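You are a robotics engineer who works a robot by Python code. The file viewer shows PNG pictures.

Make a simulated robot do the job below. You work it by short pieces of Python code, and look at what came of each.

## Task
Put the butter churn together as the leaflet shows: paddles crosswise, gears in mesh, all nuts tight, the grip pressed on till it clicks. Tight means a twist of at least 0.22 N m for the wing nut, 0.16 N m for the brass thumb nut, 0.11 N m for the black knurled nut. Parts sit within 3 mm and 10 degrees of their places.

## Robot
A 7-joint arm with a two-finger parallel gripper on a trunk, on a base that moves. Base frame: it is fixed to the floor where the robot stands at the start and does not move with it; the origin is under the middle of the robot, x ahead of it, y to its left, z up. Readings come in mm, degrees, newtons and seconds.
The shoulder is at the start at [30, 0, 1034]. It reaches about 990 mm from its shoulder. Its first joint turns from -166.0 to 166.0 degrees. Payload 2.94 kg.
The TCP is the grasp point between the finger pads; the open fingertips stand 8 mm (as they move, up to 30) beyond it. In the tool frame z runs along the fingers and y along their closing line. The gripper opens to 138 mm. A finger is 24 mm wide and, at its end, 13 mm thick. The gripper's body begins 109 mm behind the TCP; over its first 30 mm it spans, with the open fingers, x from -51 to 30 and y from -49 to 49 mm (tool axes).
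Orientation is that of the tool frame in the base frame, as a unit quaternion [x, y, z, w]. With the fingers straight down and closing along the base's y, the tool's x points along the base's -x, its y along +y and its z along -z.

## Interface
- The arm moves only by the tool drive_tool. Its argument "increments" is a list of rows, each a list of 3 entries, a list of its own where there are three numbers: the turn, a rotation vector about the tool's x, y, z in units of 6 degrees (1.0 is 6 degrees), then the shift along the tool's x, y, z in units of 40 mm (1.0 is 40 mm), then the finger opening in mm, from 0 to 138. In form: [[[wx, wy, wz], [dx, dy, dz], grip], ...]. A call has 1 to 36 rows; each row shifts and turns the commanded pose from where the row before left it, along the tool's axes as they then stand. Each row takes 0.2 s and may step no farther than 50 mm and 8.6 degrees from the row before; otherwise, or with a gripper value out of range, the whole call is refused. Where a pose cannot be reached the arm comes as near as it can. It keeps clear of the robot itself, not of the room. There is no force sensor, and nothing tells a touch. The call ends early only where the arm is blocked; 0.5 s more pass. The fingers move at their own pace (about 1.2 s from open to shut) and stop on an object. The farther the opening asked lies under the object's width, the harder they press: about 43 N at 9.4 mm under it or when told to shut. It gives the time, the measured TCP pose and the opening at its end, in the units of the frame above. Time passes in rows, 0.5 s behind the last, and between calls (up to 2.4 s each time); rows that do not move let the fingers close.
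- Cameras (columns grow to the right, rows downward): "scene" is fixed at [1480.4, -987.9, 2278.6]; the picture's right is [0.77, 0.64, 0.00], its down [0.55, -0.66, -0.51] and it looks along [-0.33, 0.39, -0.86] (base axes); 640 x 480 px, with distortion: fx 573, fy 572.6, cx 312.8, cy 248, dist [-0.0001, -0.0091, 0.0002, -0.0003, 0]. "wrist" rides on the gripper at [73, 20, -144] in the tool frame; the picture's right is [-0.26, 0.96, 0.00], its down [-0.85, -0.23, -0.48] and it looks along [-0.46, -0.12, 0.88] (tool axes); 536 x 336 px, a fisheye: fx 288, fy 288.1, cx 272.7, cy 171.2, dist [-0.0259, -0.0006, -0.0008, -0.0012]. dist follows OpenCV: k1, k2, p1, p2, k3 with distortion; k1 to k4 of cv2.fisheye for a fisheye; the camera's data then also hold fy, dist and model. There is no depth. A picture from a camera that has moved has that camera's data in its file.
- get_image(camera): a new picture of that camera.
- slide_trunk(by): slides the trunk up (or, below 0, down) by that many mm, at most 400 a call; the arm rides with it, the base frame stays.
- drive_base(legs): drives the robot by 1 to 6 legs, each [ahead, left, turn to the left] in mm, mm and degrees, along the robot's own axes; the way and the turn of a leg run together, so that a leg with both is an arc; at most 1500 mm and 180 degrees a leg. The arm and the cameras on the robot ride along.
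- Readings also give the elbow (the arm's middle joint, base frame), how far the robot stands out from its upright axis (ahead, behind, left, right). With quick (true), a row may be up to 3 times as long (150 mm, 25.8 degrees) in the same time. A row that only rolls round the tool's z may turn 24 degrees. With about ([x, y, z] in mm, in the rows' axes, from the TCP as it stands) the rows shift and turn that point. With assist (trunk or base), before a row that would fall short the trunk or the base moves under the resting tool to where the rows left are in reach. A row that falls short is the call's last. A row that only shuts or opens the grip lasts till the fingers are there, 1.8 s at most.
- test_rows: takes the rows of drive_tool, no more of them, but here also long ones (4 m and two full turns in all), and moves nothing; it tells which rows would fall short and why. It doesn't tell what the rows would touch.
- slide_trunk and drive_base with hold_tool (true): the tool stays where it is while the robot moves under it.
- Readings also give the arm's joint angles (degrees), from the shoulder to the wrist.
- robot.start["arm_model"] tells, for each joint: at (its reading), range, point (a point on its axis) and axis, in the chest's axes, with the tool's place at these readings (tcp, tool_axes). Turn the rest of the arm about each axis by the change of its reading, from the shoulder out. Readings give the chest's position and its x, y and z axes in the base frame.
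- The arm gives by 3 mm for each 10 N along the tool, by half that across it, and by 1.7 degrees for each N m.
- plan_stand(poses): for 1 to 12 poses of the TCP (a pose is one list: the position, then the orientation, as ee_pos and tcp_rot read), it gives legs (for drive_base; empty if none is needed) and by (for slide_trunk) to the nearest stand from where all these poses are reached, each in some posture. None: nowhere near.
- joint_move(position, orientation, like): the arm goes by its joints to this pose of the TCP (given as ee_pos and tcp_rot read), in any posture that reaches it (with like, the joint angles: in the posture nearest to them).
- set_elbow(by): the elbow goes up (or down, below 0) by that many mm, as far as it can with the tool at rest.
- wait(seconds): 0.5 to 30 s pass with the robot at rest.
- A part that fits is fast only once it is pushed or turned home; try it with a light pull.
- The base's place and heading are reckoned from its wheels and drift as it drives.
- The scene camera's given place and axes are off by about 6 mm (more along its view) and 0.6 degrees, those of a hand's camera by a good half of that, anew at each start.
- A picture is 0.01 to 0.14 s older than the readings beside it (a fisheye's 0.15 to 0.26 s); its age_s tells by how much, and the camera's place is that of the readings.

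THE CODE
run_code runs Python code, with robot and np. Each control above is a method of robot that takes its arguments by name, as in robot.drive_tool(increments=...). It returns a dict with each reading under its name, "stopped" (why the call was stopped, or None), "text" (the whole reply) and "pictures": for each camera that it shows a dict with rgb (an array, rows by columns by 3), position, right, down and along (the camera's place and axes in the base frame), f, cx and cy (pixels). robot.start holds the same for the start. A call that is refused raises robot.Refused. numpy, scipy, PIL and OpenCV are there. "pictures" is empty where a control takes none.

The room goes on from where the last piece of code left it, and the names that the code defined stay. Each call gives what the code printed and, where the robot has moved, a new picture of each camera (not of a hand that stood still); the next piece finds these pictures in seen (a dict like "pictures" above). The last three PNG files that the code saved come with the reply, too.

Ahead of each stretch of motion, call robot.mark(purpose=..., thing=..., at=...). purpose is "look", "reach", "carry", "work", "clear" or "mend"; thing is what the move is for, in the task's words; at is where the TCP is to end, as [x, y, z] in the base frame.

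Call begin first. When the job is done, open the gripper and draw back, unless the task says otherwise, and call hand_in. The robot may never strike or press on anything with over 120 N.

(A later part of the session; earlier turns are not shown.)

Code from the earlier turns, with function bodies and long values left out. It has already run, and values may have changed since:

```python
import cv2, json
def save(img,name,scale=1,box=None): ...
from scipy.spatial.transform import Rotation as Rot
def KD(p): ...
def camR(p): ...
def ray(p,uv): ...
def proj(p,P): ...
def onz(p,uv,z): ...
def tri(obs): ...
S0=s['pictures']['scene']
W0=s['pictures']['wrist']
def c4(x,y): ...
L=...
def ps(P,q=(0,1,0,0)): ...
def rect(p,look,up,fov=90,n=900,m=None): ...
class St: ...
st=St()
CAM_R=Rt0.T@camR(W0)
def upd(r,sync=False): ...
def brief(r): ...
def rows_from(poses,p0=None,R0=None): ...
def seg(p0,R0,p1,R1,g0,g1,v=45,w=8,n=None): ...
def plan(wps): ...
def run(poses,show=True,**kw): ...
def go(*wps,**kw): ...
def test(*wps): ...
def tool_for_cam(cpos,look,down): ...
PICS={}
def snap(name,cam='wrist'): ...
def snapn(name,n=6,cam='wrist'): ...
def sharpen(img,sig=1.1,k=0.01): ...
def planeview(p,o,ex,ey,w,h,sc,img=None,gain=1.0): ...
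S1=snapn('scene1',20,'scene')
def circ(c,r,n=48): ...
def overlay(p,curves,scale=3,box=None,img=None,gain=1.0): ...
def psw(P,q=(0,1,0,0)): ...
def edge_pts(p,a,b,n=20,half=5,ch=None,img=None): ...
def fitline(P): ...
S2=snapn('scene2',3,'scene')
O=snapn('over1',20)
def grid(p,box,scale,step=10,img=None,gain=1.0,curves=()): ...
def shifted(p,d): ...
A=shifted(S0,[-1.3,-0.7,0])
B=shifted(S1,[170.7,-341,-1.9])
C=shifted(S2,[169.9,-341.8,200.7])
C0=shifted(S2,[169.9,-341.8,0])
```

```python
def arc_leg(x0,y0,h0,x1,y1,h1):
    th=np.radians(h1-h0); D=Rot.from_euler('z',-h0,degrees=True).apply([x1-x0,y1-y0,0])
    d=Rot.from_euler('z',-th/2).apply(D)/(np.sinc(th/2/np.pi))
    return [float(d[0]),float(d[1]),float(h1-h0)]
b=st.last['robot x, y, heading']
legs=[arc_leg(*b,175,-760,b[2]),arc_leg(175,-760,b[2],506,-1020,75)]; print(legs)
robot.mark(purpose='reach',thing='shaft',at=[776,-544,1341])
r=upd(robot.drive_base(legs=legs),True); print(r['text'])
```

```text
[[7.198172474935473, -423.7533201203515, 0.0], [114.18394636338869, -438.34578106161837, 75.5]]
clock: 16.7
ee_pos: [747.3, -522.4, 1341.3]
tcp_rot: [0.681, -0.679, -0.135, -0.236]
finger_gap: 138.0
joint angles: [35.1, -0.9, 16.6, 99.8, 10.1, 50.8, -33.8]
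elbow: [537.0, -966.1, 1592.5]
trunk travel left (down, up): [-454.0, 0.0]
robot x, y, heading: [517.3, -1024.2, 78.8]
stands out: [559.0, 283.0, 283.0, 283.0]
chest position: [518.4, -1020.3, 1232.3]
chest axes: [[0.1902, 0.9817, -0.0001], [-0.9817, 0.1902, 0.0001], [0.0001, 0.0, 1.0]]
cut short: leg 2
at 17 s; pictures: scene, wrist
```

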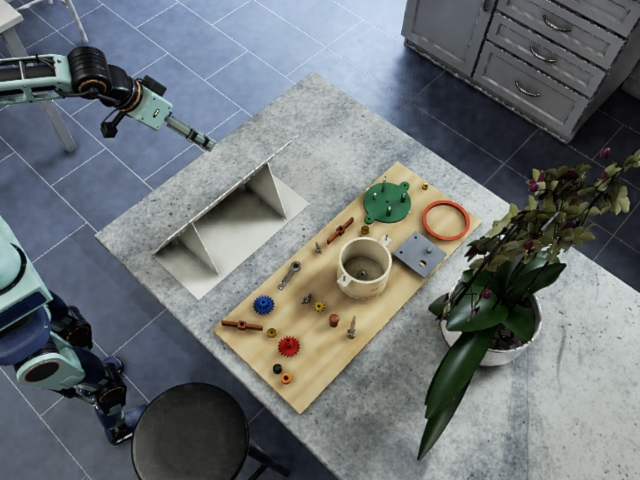

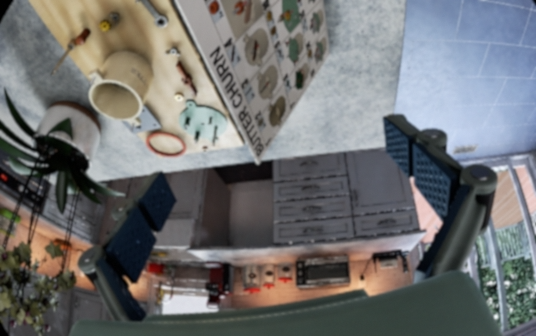

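```python
print({k:v for k,v in r.items() if k not in('pictures','text')})
S3=snapn('scene3',3,'scene')
d=np.abs(S3['f32']-S1['f32']).mean(2); save(np.clip(d*6,0,255).astype(np.uint8),'a.png',2)
for P in ([1122,-357,1000],[1122,-420,1000],[1122,-450,1000],[1122,-500,1000],[1122,-550,1000],[1206,-513,1000],[1230,-800,1000],[1280,-900,1000],[800,-230,1000],[800,-280,1000]):
    print(P,psw([P]),ps([P]))
save(grid(S3,(0,200,300,480),4),'b.png')
```

```text
{'stopped': None, 'clock': 16.7, 'ee_pos': [747.3, -522.4, 1341.3], 'tcp_rot': [0.681, -0.679, -0.135, -0.236], 'finger_gap': 138.0, 'joint angles': [35.1, -0.9, 16.6, 99.8, 10.1, 50.8, -33.8], 'elbow': [537.0, -966.1, 1592.5], 'trunk travel left (down, up)': [-454.0, 0.0], 'robot x, y, heading': [517.3, -1024.2, 78.8], 'stands out': [559.0, 283.0, 283.0, 283.0], 'chest position': [518.4, -1020.3, 1232.3], 'chest axes': [[0.1902, 0.9817, -0.0001], [-0.9817, 0.1902, 0.0001], [0.0001, 0.0, 1.0]], 'cut short': 'leg 2'}
[1122, -357, 1000] None (None, None)
[1122, -420, 1000] None (None, None)
[1122, -450, 1000] None (None, None)
[1122, -500, 1000] None (None, None)
[1122, -550, 1000] None (None, None)
[1206, -513, 1000] None (None, None)
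[1230, -800, 1000] (1048, -1435, 79, 0.0) ([[-300.0, -600.0, 0.0]], 0.0)
[1280, -900, 1000] (974, -1420, 79, 0.0) ([[-300.0, -525.0, 0.0]], 0.0)
[800, -230, 1000] (237, -510, 79, 0.0) ([[450.0, 375.0, 0.0]], 0.0)
[800, -280, 1000] (237, -510, 79, 0.0) ([[450.0, 375.0, 0.0]], 0.0)
at 17 s; pictures: scene, wrist, a.png, b.png
```

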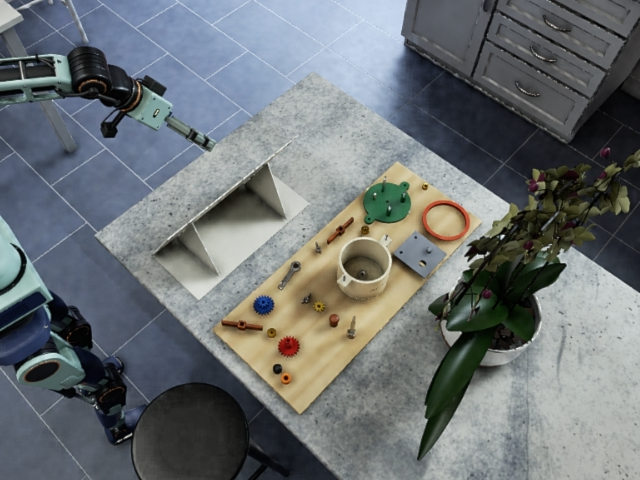

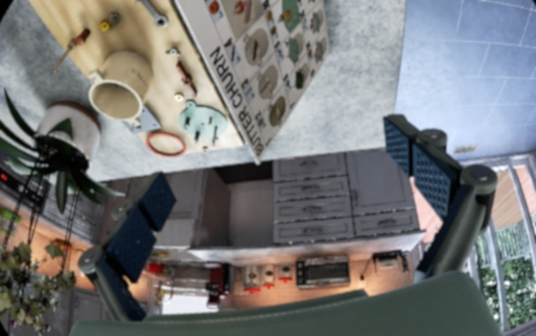

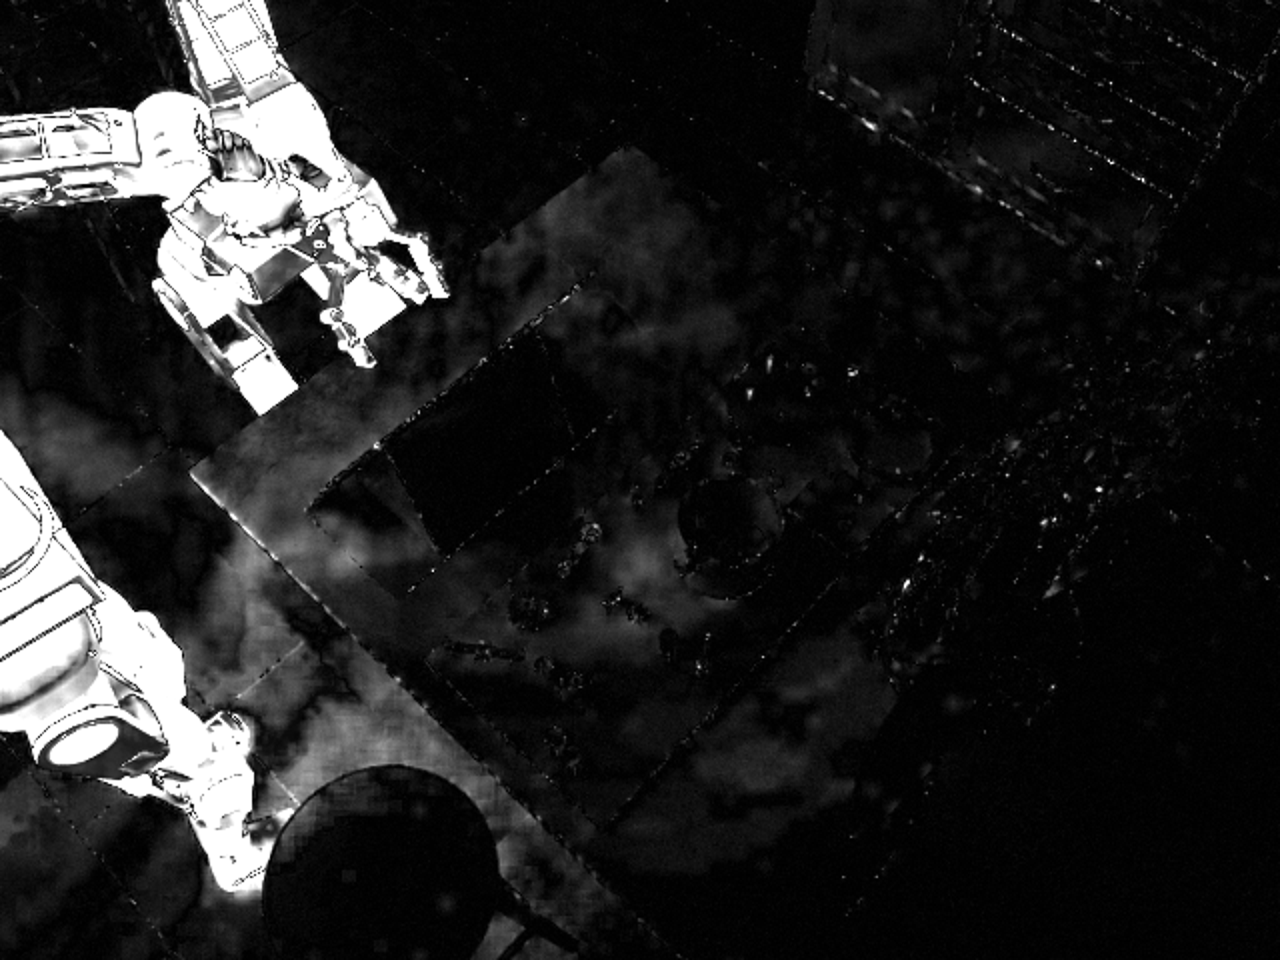

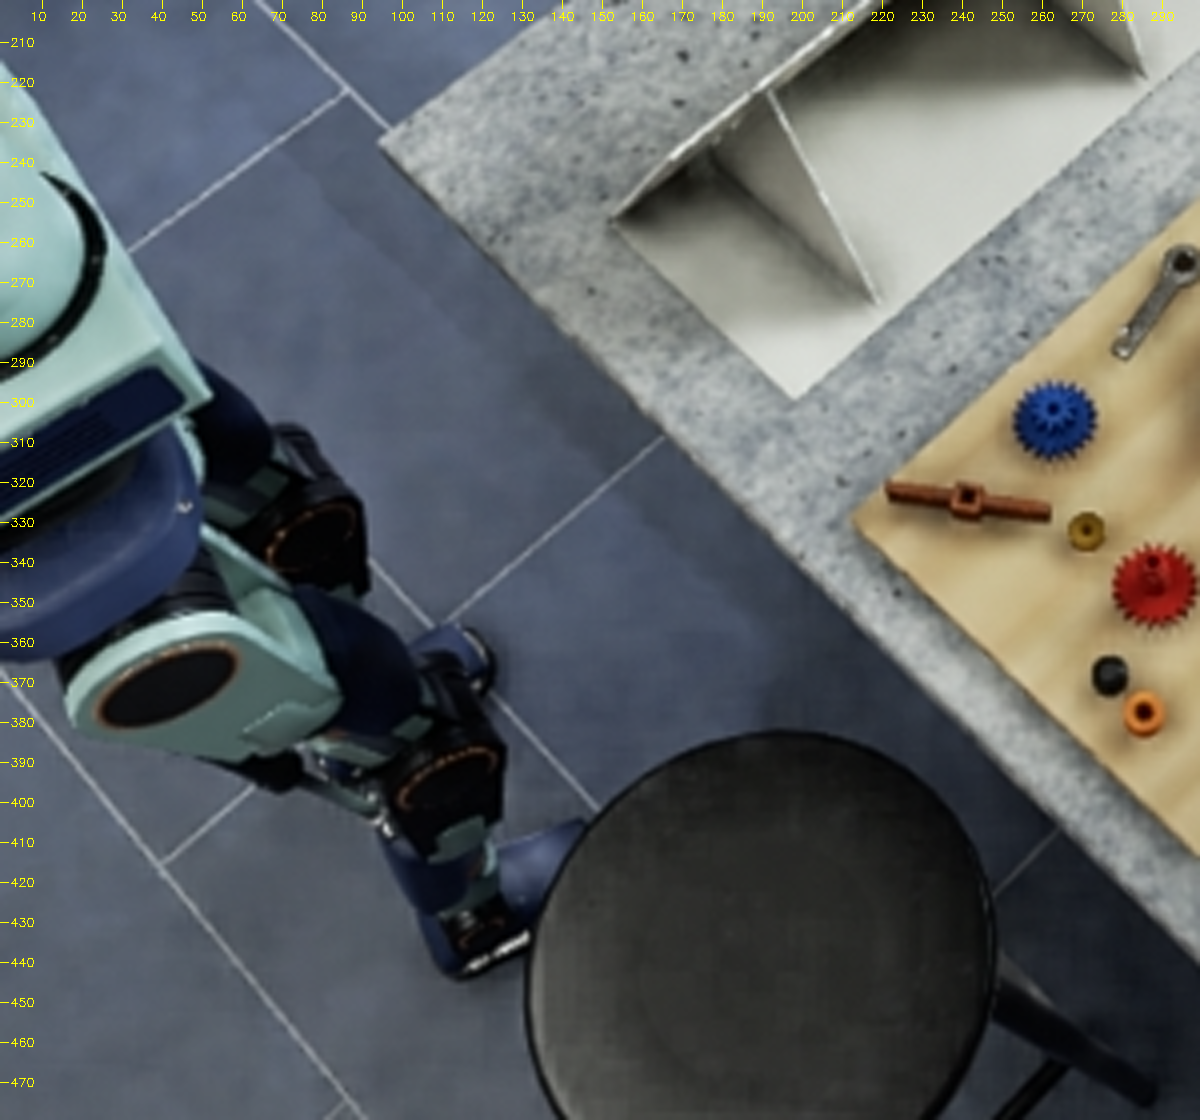

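```python
W2=snapn('fr0',10)
pts=[onz(S1,c4(*v),940) for k,v in L.items()]
cv=[([p_],(255,0,0)) for p_ in pts]
cv.append((np.linspace([477,-735,925],[539,155,925],30),(0,255,0))); cv.append((np.linspace([539,155,925],[1637,77,925],30),(0,255,0)))
save(overlay(W2,cv,3,img=sharpen(W2['f32'],1.1,0.005),gain=1.2),'a.png')
save(overlay(O,cv,3,img=sharpen(O['f32'],1.1,0.005),gain=1.2),'b.png')
```

```text
at 17 s; pictures: a.png, b.png
```

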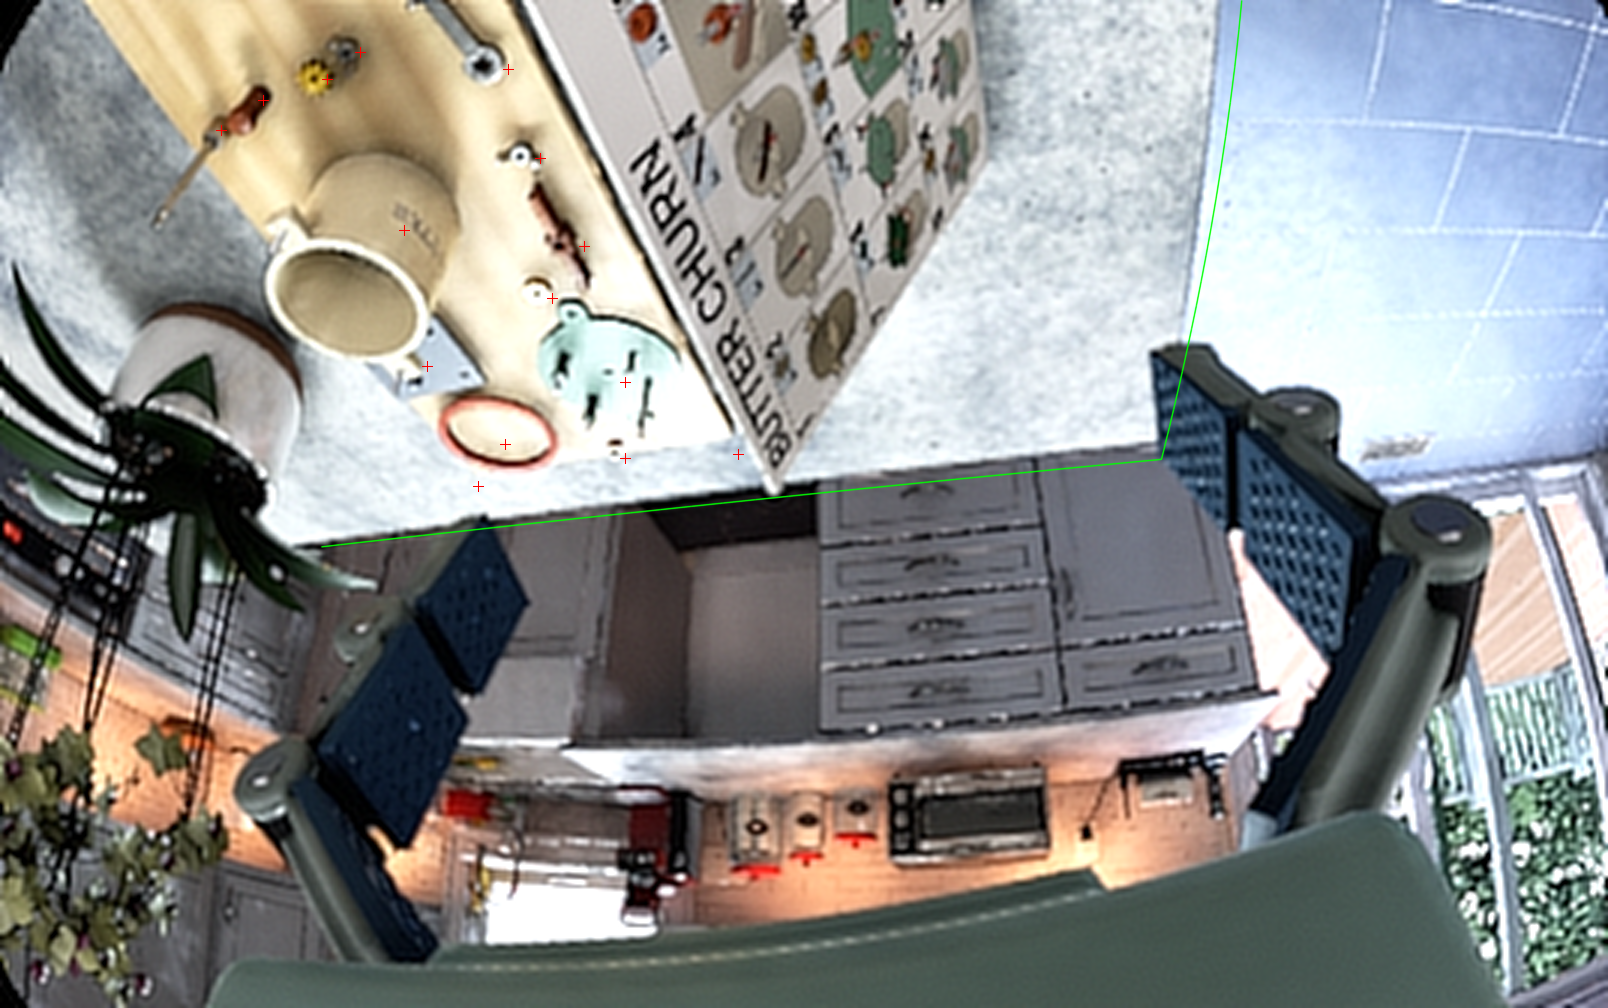

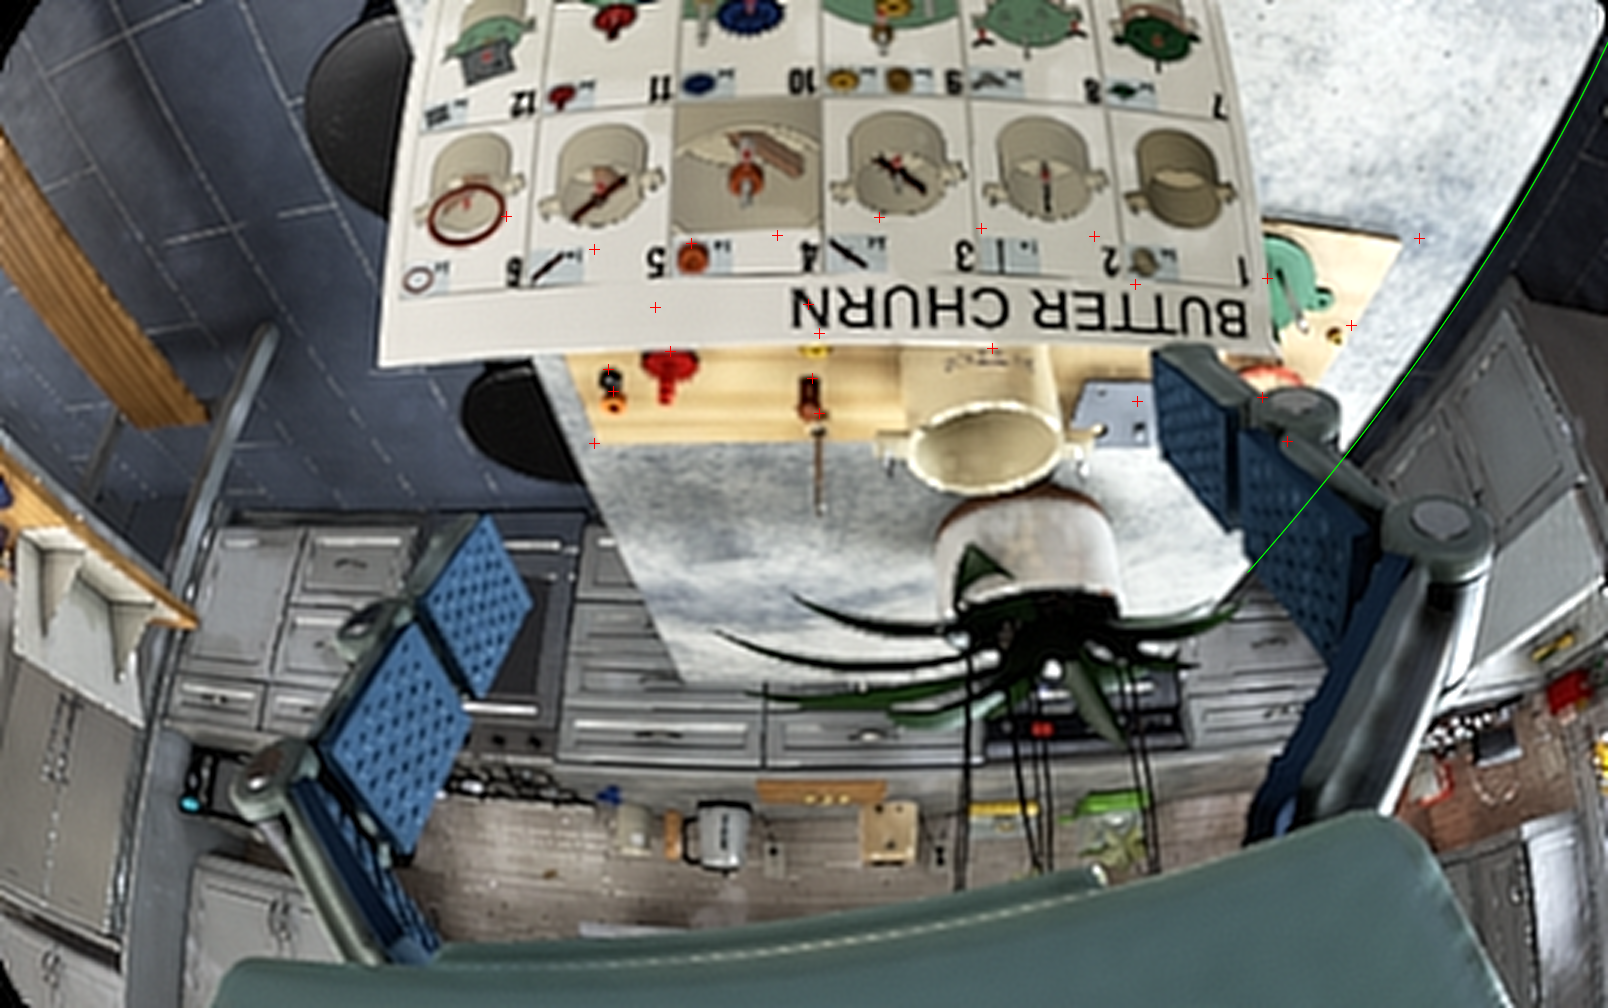

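```python
w3=lambda x,y:np.array([(x+.5)/3-.5,(y+.5)/3-.5]); s6=lambda x,y:np.array([210+(x+.5)/6-.5,160+(y+.5)/6-.5])
for nm,o in dict(yel=[(W2,w3(315,77)),(S1,s6(654,877))],crank=[(W2,w3(484,66)),(S1,s6(514,636))],wing1=[(W2,w3(519,156)),(S1,s6(650,538))],ear=[(W2,w3(571,314)),(S1,s6(953,355))],bsp=[(W2,w3(616,447)),(S1,s6(1292,155)),(O,w3(1334,336))],seal=[(W2,w3(498,431)),(S1,s6(1417,360))],tip=[(W2,w3(158,218)),(S1,s6(867,940)),(O,w3(821,512))],ear2=[(O,w3(1320,297)),(S1,s6(1170,150))],orange=[(O,w3(613,405)),(S1,s6(457,1306))],redtop=[(O,w3(667,399)),(S1,s6(470,1083))],post=[(O,w3(1304,325)),(S1,s6(1051,100))],rim=[(O,w3(985,448)),(S1,s6(932,600)),(W2,w3(347,299))],bB=[(O,w3(1399,238)),(S1,s6(1125,8))]).items():
    print(nm,*tri(o))
```

```text
yel [1096.91 -511.16  949.1 ] [array([0.5, 1.5]), array([-0.9,  1.1])]
crank [ 977.68 -463.91  954.68] [array([0.7, 1.8]), array([-0.9,  1.2])]
wing1 [ 991.66 -387.27  953.29] [array([0.9, 2. ]), array([-0.9,  1.5])]
ear [1035.42 -220.14  945.88] [array([1.3, 2.4]), array([-0.8,  2.3])]
bsp [1091.45  -29.83  947.09] [array([-0.7,  2.9]), array([-1.7,  3.5]), array([ 1.8, -1.2])]
seal [1200.53  -79.21  935.81] [array([1.4, 2.3]), array([-0.9,  2.9])]
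tip [1205.37 -513.74 1045.79] [array([0. , 2.5]), array([-1. ,  1.2]), array([-0.2, -0.8])]
ear2 [1045.21  -64.71  952.41] [array([2.6, 1.2]), array([-1.3,  2.4])]
orange [1157.67 -700.95  953.88] [array([-0.4, -0.1]), array([ 0.5, -0.2])]
redtop [1110.2  -636.04  988.71] [array([-0.8, -0.2]), array([ 0.8, -0.4])]
post [1008.8  -122.8  1019.32] [array([2.7, 1.3]), array([-1.3,  2.3])]
rim [1130.05 -374.44 1035.49] [array([ 0.6, -1.4]), array([-1.6,  2. ]), array([-0.5,  3.3])]
bB [975.63  -2.8  944.12] [array([2.9, 1.4]), array([-1.3,  2.6])]
at 17 s; pictures: none, as the robot has not moved
```

```python
def TR(az,tilt,roll=0):
    a,t=np.radians([az,tilt])
    z=np.array([np.sin(t)*np.cos(a),np.sin(t)*np.sin(a),-np.cos(t)]); y=np.array([-np.sin(a),np.cos(a),0]); x=np.cross(y,z)
    return Rot.from_matrix(np.c_[x,y,z])*Rot.from_euler('z',roll,degrees=True)
def shoulder():
    r=st.last; return np.array(r['chest position'])+30*np.array(r['chest axes'][0])
def wdist(p,R): return float(np.linalg.norm(np.array(p)-272*R.as_matrix()[:,2]-shoulder()))
def mark(pu,th,at): robot.mark(purpose=pu,thing=th,at=[round(float(x),1) for x in at])
mark('reach','shaft',[1110,-560,1170])
r=upd(robot.drive_base(legs=[[135,-8,0]]),True); print(r['text'])
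print(shoulder())
```

```text
clock: 18.3
ee_pos: [781.0, -391.9, 1340.9]
tcp_rot: [0.681, -0.68, -0.135, -0.236]
finger_gap: 138.0
joint angles: [35.1, -0.9, 16.6, 99.9, 10.1, 50.8, -33.8]
elbow: [570.0, -835.5, 1593.8]
trunk travel left (down, up): [-454.0, 0.0]
robot x, y, heading: [552.2, -891.0, 78.8]
stands out: [560.0, 283.0, 283.0, 283.0]
chest position: [551.6, -889.9, 1232.9]
chest axes: [[0.193, 0.9812, -0.0003], [-0.9812, 0.193, 0.0], [0.0001, 0.0003, 1.0]]
[ 557.39 -860.46 1232.89]
at 18 s; pictures: scene, wrist
```

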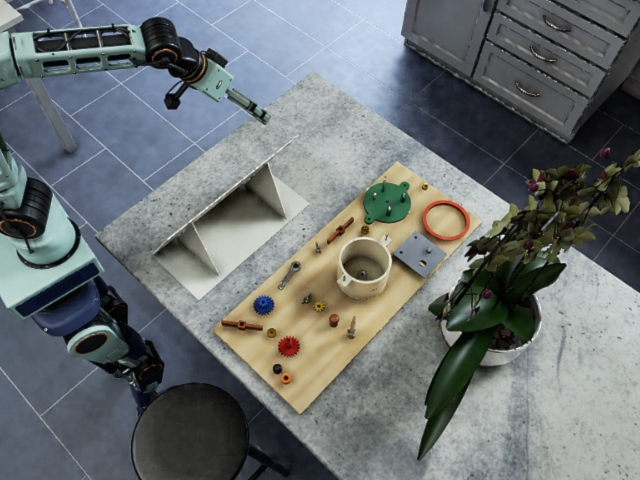

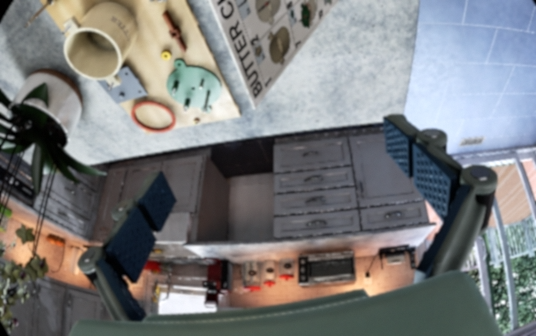

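```python
snapn('A0',8)
P=[1075,-440,1165]; R=TR(50,15); print(wdist(P,R))
if test(dict(p=P,R=R)):
    go(dict(p=P,R=R,v=40))
    print(st.last['elbow'],st.last['chest position'])
    p=snapn('A1',12); save(grid(p,(0,0,536,336),3,20,img=sharpen(p['f32'],1.1,0.005)),'a.png')
```

```text
628.8352227334657
every row is in reach
t 20.7 pos [1073.6, -440.3, 1163.8] err [-1.4 -0.3 -1.2] rot err [0.07 0.31 0.17] gap 138.0 J [41.7, 38.9, 0.7, 67.4, 3.4, 59.4, -13.8] base [552.3, -890.5, 78.8] stop None
[757.6, -707.2, 1492.6] [551.4, -889.7, 1233.0]
at 21 s; pictures: scene, wrist, a.png
```

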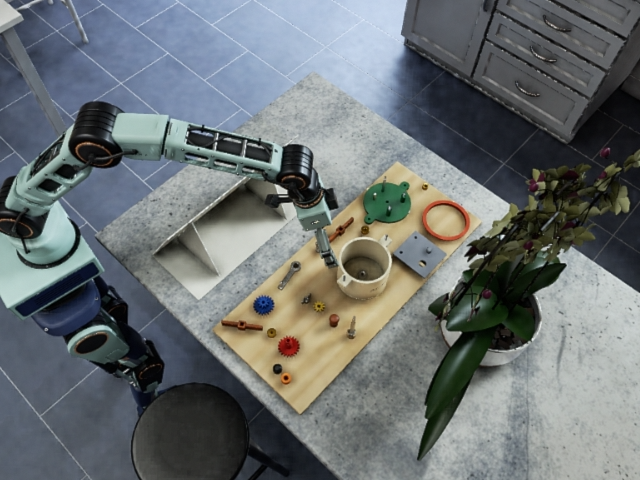

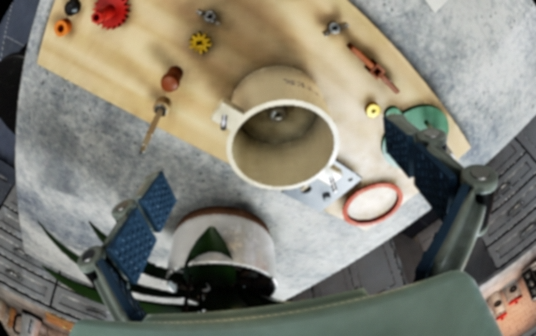

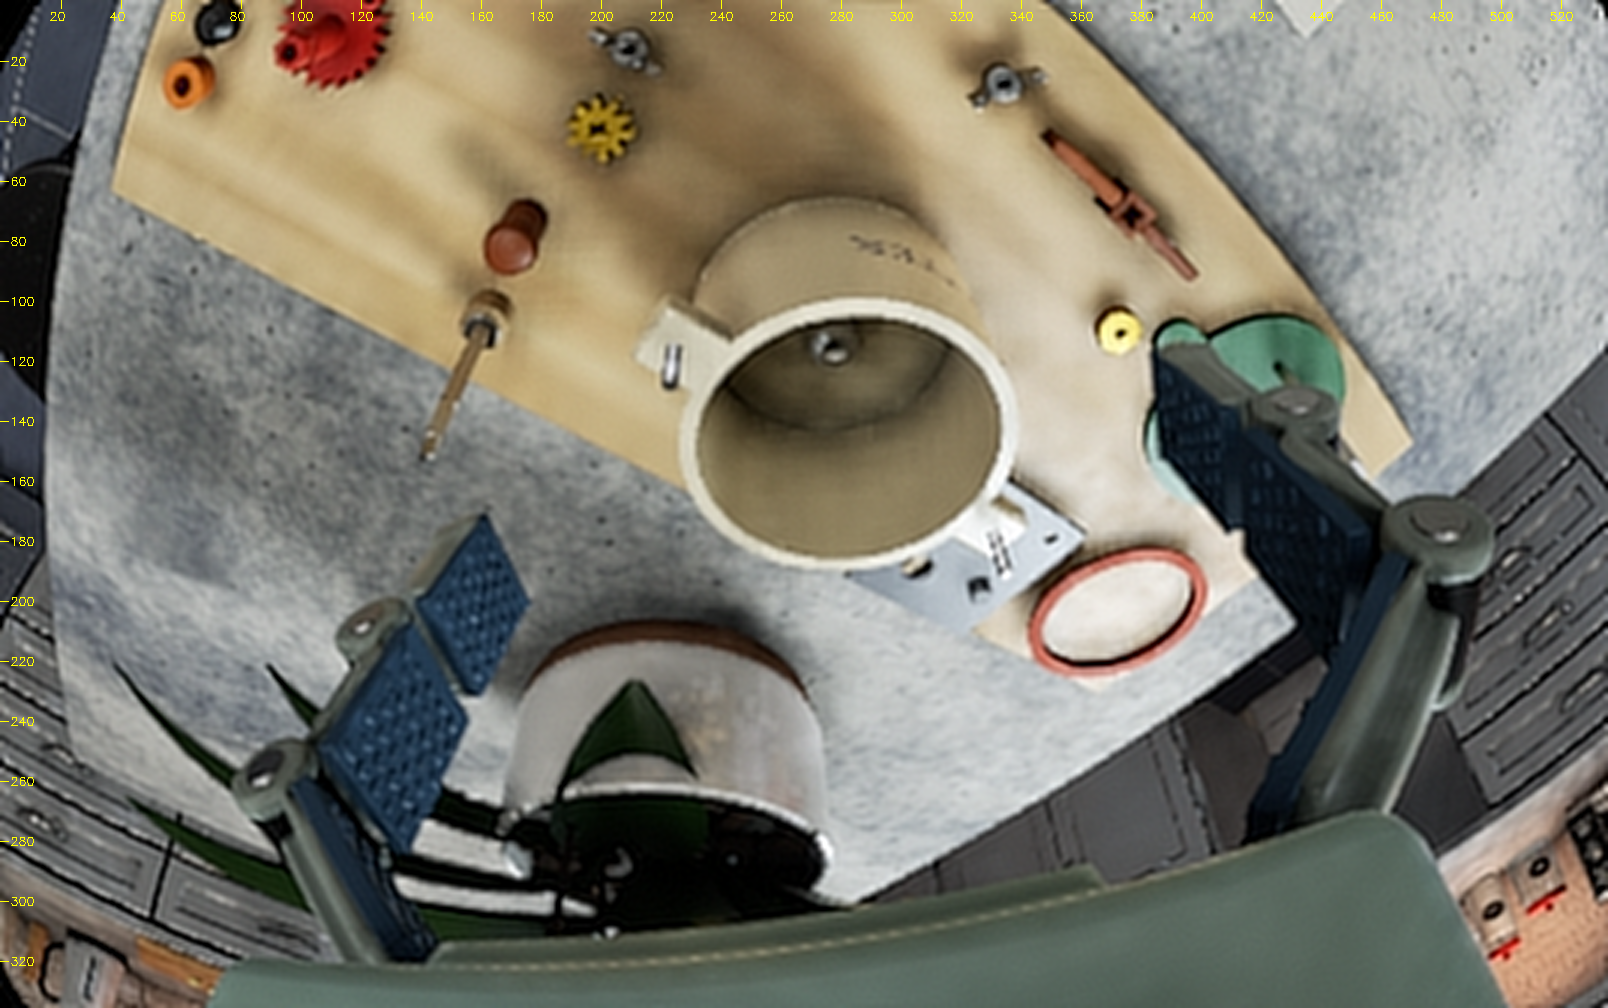

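```python
print(tri([(PICS['A1'],w3(427,455)),(S1,s6(867,940))]))
P=[1180,-527,1085]; R=TR(28,20); print(wdist(P,R))
upd(st.last,True)
if test(dict(p=P,R=R,g=50)):
    go(dict(p=P,R=R,g=50,v=35))
    print(st.last['elbow'],st.last['chest position'])
    p=snapn('A2',12); save(grid(p,(0,0,536,336),3,20,img=sharpen(p['f32'],1.1,0.005)),'a.png')
```

```text
(array([1206.78, -511.12, 1051.37]), [array([-0.5, -0.6]), array([ 0.3, -0.2])])
622.7055368464032
every row is in reach
t 22.2 pos [1181.2, -525.0, 1086.1] err [1.2 2.  1.1] rot err [ 0.2  -0.25 -0.11] gap 50.0 J [47.0, 46.0, -6.2, 69.3, 6.1, 44.7, -3.1] base [553.2, -890.1, 78.9] stop None
[795.2, -713.8, 1460.3] [551.4, -889.6, 1233.0]
at 22 s; pictures: scene, wrist, a.png
```

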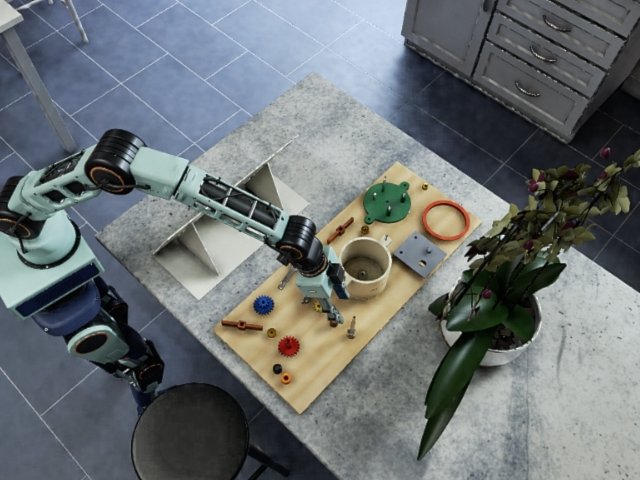

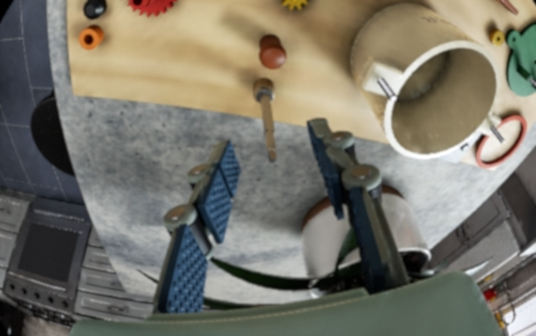

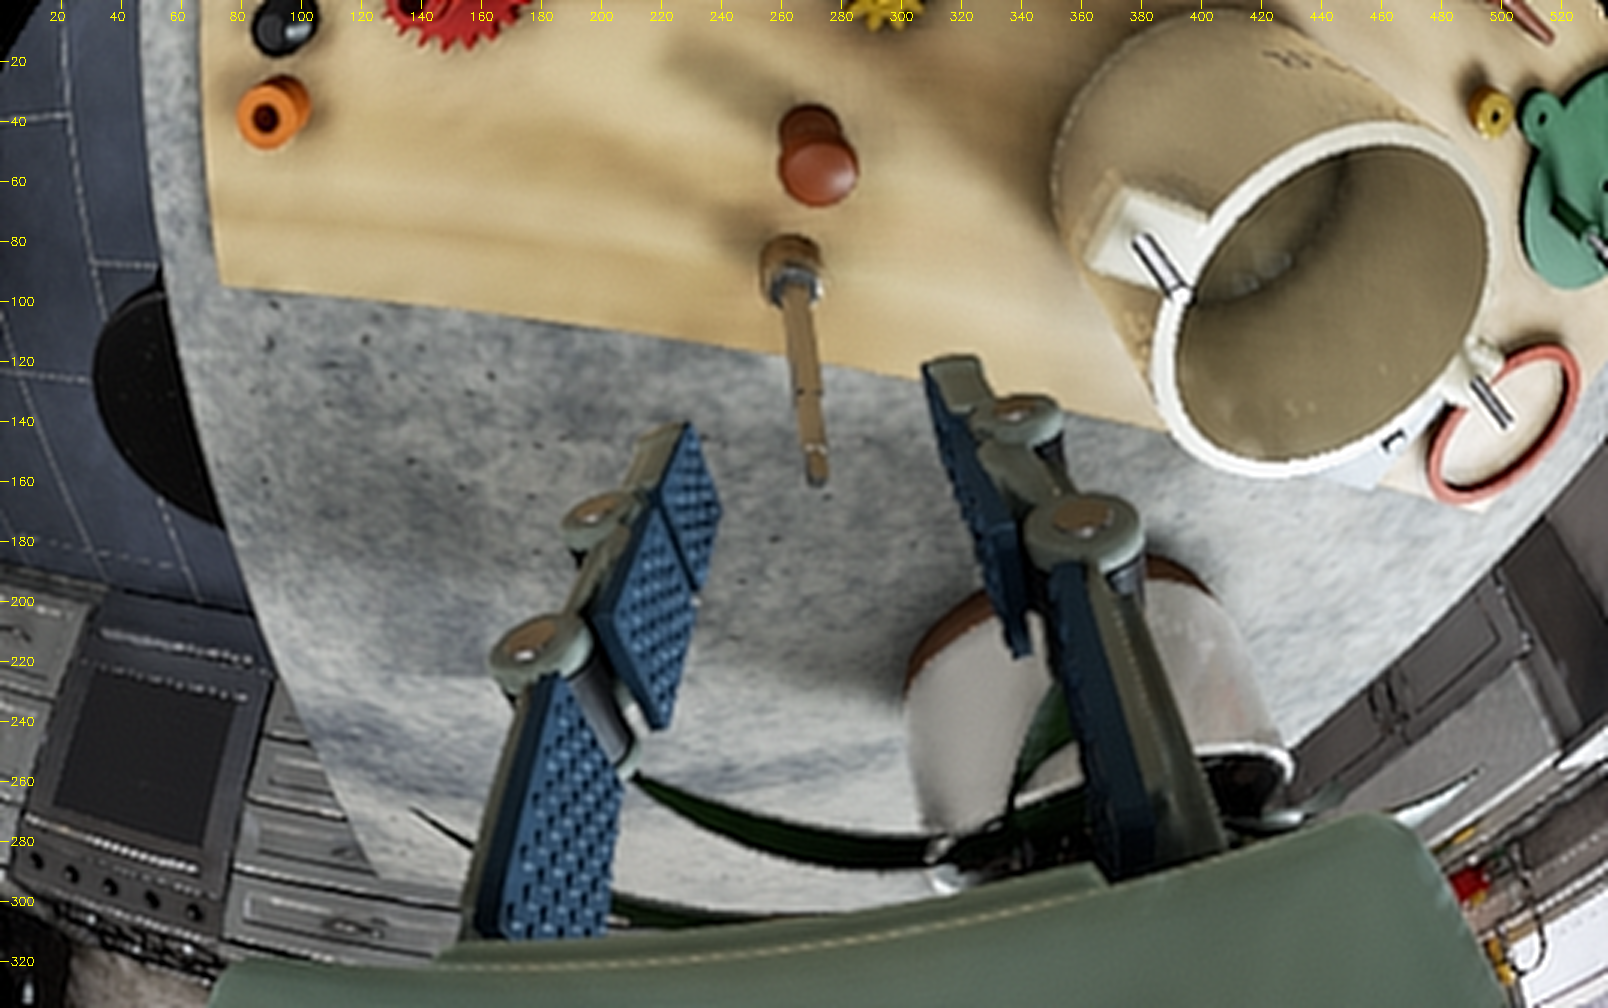

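```python
def view(p,target,size,n=700,up=(0,0,1),k=0.003,sig=1.1,gain=1.0,curves=(),m=None):
    # rectified upright view toward a point; size = mm across at that point
    m=m or n
    key=('sh',k,sig)
    if key not in p: p[key]=sharpen(p.get('f32',p['rgb']),sig if p['model']=='fisheye' else 0.55,k if p['model']=='fisheye' else 0.02) if k else p.get('f32',p['rgb']).astype(np.float32)
    t=np.array(target,float); z=t-p['position']; D=np.linalg.norm(z); z/=D; x=np.cross(z,up); x/=np.linalg.norm(x); y=np.cross(z,x)
    sc=n/size; im=planeview(p,t,x,y,size,size*m/n,sc,p[key],gain).copy()
    def to(P):
        d=np.array(P,float).reshape(-1,3)-p['position']; d=d*(D/(d@z))[:,None]
        return np.c_[d@x*sc+im.shape[1]/2-.5,d@y*sc+im.shape[0]/2-.5]
    for c,col in curves:
        uv=to(c)
        if len(uv)==1: cv2.drawMarker(im,tuple(int(round(a)) for a in uv[0]),col,cv2.MARKER_CROSS,12,1)
        else: cv2.polylines(im,[np.round(uv*16).astype(np.int32)],False,col,1,cv2.LINE_AA,4)
    return im
A2=snapn('A2',30); A1=PICS['A1']
X,e=tri([(A1,w3(427,455)),(A2,w3(817,482))]); print(X,e)
save(np.hstack([view(A2,X-[0,0,52],45,500,m=1100,k=0.002),view(A1,X-[0,0,52],45,500,m=1100),view(PICS['A0'],X-[0,0,52],45,500,m=1100)]),'a.png')
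print(tri([(A1,w3(833,347)),(S1,s6(916,682))]))
save(np.hstack([view(A1,onz(A1,w3(833,347),955),60,700,gain=1.5),view(S1,onz(S1,s6(916,682),955),60,700,gain=1.5)]),'b.png')
for k in ('leaf1','over1','fr0','A0','A1','A2'):
    p=PICS[k]; Rt=camR(p)@CAM_R.T
    print(k,Rt.T@(p['position']-p['tcp']),(Rot.from_matrix(Rt)*p['tR'].inv()).as_rotvec(degrees=True))
```

```text
[1223.22 -510.43 1036.17] [array([-0.6,  1. ]), array([ 0.4, -1.7])]
(array([1131.27, -375.2 ,  972.61]), [array([1.3, 1.2]), array([-0.5,  0.7])])
leaf1 [  72.97   19.85 -144.85] [-0.08  0.09  0.05]
over1 [  73.66   18.42 -145.9 ] [-0.12  0.05 -0.04]
fr0 [  73.86   20.99 -144.97] [-0.12  0.15  0.09]
A0 [  73.5    20.86 -144.74] [-0.13  0.03 -0.05]
A1 [  74.29   18.82 -145.39] [-0.17  0.01  0.04]
A2 [  73.3    19.96 -144.89] [-0.09  0.05  0.02]
at 22 s; pictures: a.png, b.png
```

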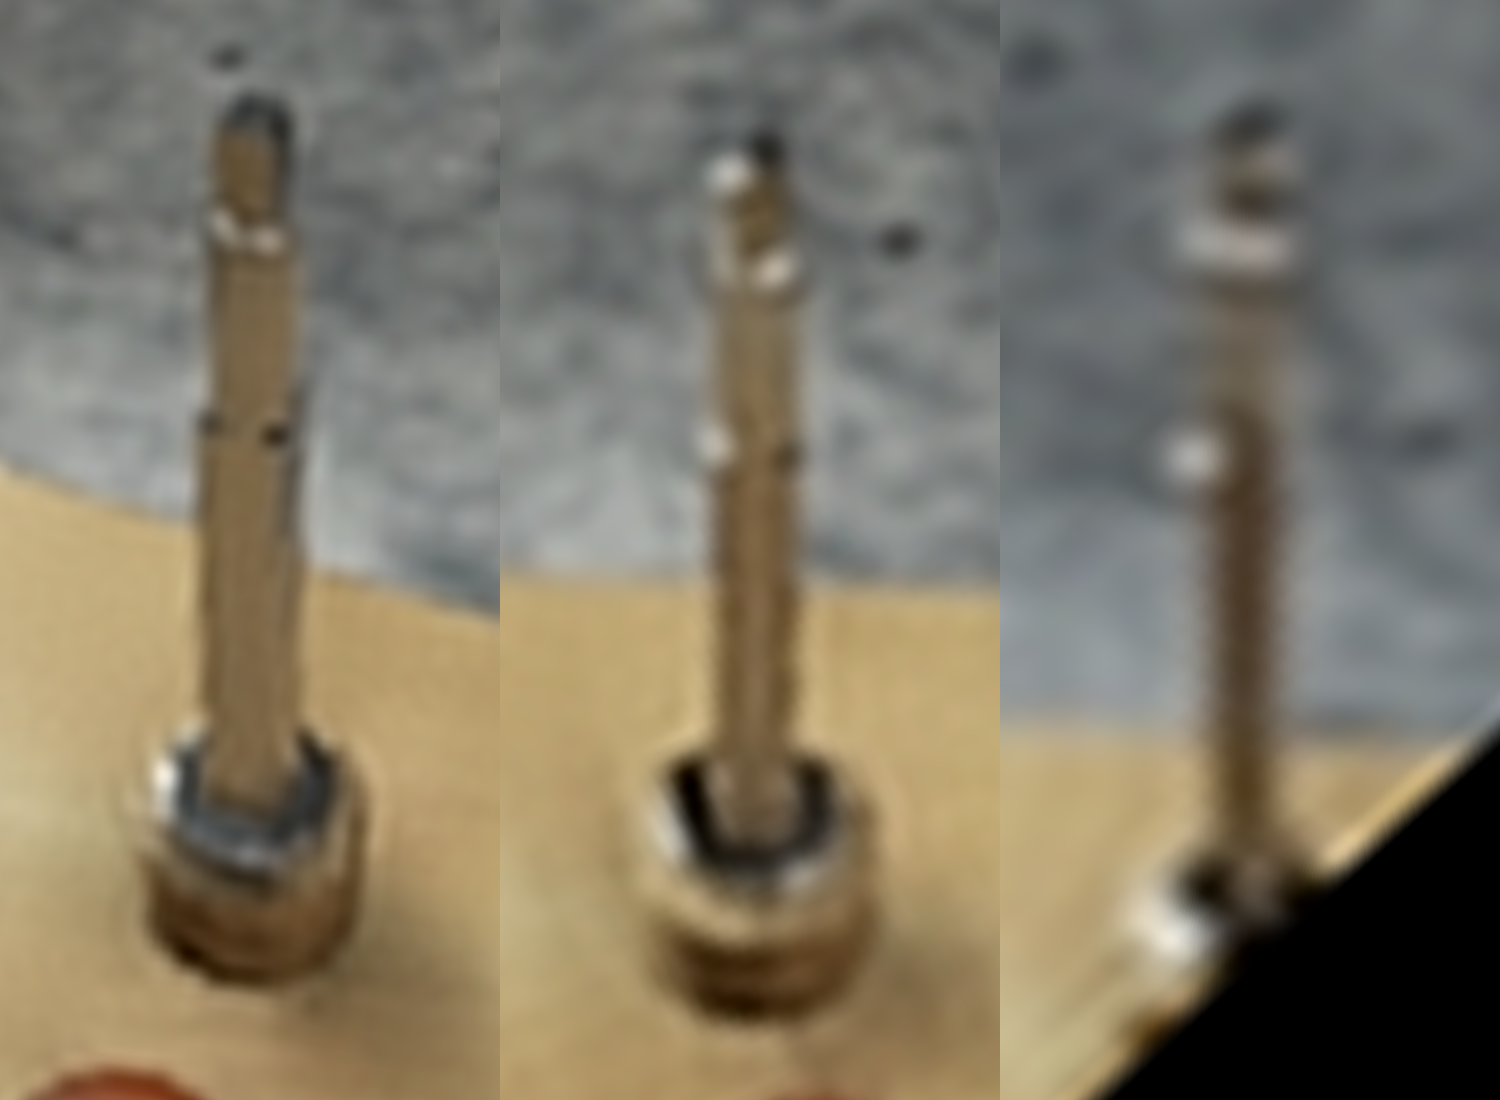

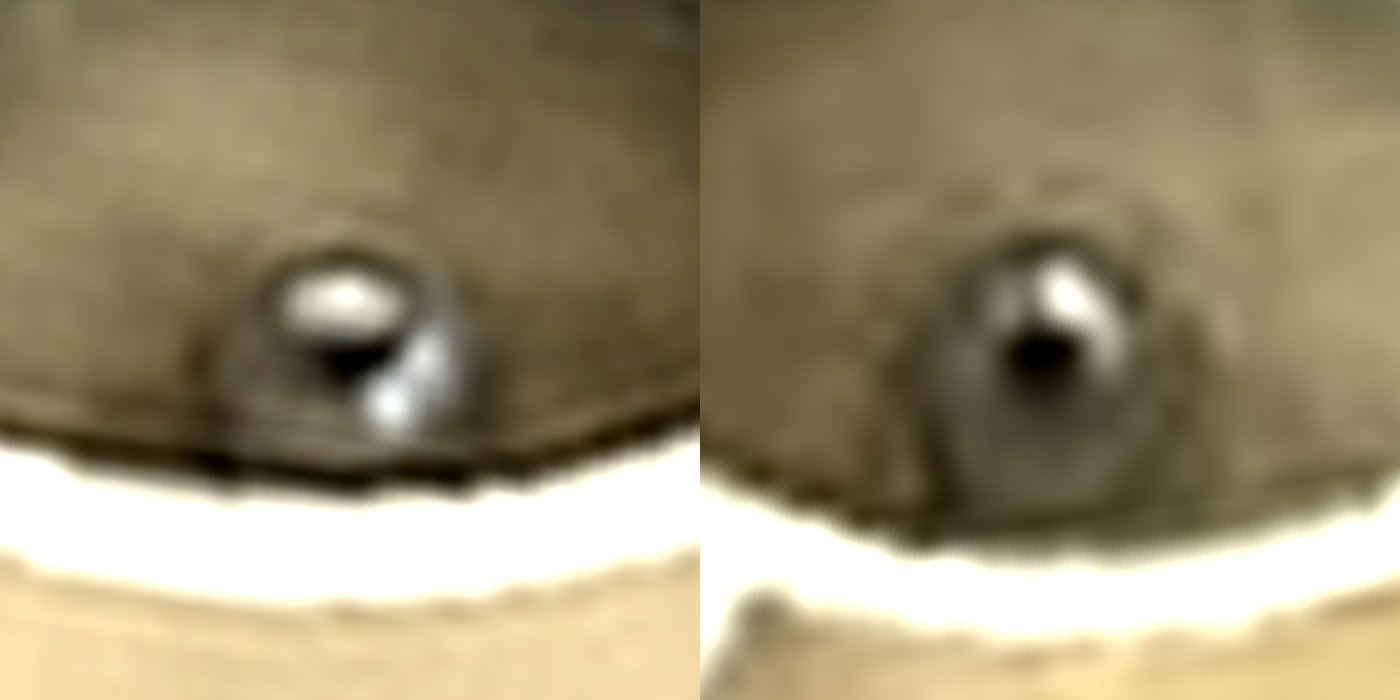

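```python
from scipy.optimize import least_squares
from scipy.sparse import lil_matrix
GX0,GY0,GW,GH=440,-860,1500,1060
def ortho(p,z,res=1.0,box=None,img=None):
    x0,y0,w,h=box or (GX0,GY0,GW,GH)
    u,v=np.meshgrid(x0+np.arange(int(w/res))*res,y0+np.arange(int(h/res))*res)
    P=np.stack([u,v,np.full_like(u,z)],-1).reshape(-1,3)
    uv=proj(p,P).reshape(*u.shape,2).astype(np.float32)
    front=(((P-p['position'])@camR(p)[:,2])>0).reshape(u.shape)
    im=(p.get('f32',p['rgb']) if img is None else img).astype(np.float32)
    o=cv2.remap(im,uv[...,0],uv[...,1],cv2.INTER_CUBIC)
    H,W=im.shape[:2]; ok=front&(uv[...,0]>2)&(uv[...,0]<W-3)&(uv[...,1]>2)&(uv[...,1]<H-3)
    return o,ok,uv
def hp(o,s1=1.0,s2=6):
    g=np.log(np.maximum(o.mean(2),1)+5); return cv2.GaussianBlur(g,(0,0),s1)-cv2.GaussianBlur(g,(0,0),s2)
def counter_mask(res=1.0,box=None):
    x0,y0,w,h=box or (GX0,GY0,GW,GH)
    m=np.zeros((int(h/res),int(w/res)),np.uint8)
    f=lambda P:np.round((np.array(P,float)-[x0,y0])/res).astype(np.int32)
    cv2.fillPoly(m,[f([(500,-725),(560,130),(1930,35),(1930,-810)])],1)
    cv2.fillPoly(m,[f([(925,-740),(965,20),(1295,0),(1255,-760)])],0)
    cv2.fillPoly(m,[f([(645,-690),(680,-255),(885,-265),(850,-705)])],0)
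    cv2.circle(m,tuple(f((1465,-285)).tolist()),int(115/res),0,-1)
    return m>0
def match(pa,pb,z,res=1.5,half=12,srch=10,step=12,thr=0.75,mask=None):
    oa,ka,_=ortho(pa,z,res); ob,kb,_=ortho(pb,z,res); a=hp(oa); b=hp(ob); M=counter_mask(res) if mask is None else mask
    ok=cv2.erode((ka&kb&M).astype(np.uint8),np.ones((2*half+1,2*half+1),np.uint8))>0; out=[]
    for y in range(half+srch,a.shape[0]-half-srch,step):
        for x in range(half+srch,a.shape[1]-half-srch,step):
            if not ok[y,x]: continue
            t=a[y-half:y+half+1,x-half:x+half+1]
            if t.std()<0.008 or t.std()>0.13: continue
            c=cv2.matchTemplate(b[y-half-srch:y+half+srch+1,x-half-srch:x+half+srch+1],t,cv2.TM_CCOEFF_NORMED)
            j,i=np.unravel_index(c.argmax(),c.shape)
            if c[j,i]<thr or min(i,j)==0 or max(i,j)==2*srch: continue
            g=np.array([c[j,i+1]-c[j,i-1],c[j+1,i]-c[j-1,i]])/2; hxy=(c[j+1,i+1]+c[j-1,i-1]-c[j+1,i-1]-c[j-1,i+1])/4
            Hs=np.array([[c[j,i+1]+c[j,i-1]-2*c[j,i],hxy],[hxy,c[j+1,i]+c[j-1,i]-2*c[j,i]]])
            ev=np.linalg.eigvalsh(-Hs)
            if ev[0]<0.025: continue
            d=np.array([i-srch,j-srch])-np.linalg.solve(Hs,g)
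            Pa=np.array([GX0+x*res,GY0+y*res,z]); Pb=Pa+[d[0]*res,d[1]*res,0]
            out.append(np.r_[proj(pa,Pa)[0],proj(pb,Pb)[0],Pa[:2],d*res,c[j,i]])
    return np.array(out).reshape(-1,9)
PICS['W0']=W0; PICS['S']=S1
pairs=[('A1','A2'),('A0','A1'),('A0','A2'),('S','A1'),('S','A2'),('S','A0'),('S','over1'),('S','fr0'),('S','W0'),('S','leaf1'),('over1','leaf1'),('W0','over1'),('fr0','A0')]
MT={}
for a,b in pairs:
    m=match(PICS[a],PICS[b],930,srch=14,thr=0.7); MT[a,b]=m
    print(a,b,len(m),np.median(m[:,6:8],0) if len(m) else '')
save(np.vstack([np.clip(ortho(PICS[k],930,1.5)[0],0,255).astype(np.uint8)[::-1] for k in('A1','A2')]),'a.png')
```

```text
A1 A2 222 [-0.91 -0.6 ]
A0 A1 149 [10.01  0.49]
A0 A2 84 [11.54 -6.94]
S A1 197 [1.88 7.49]
S A2 124 [-0.33  8.6 ]
S A0 42 [-9.59  3.5 ]
S over1 156 [ 13.78 -15.13]
S fr0 95 [-9.    0.82]
S W0 202 [ 11.2  -13.91]
S leaf1 60 [ 16.54 -17.68]
over1 leaf1 61 [ 1.46 -3.11]
W0 over1 11 [12.13  3.73]
fr0 A0 281 [0.34 5.77]
at 22 s; pictures: a.png
```

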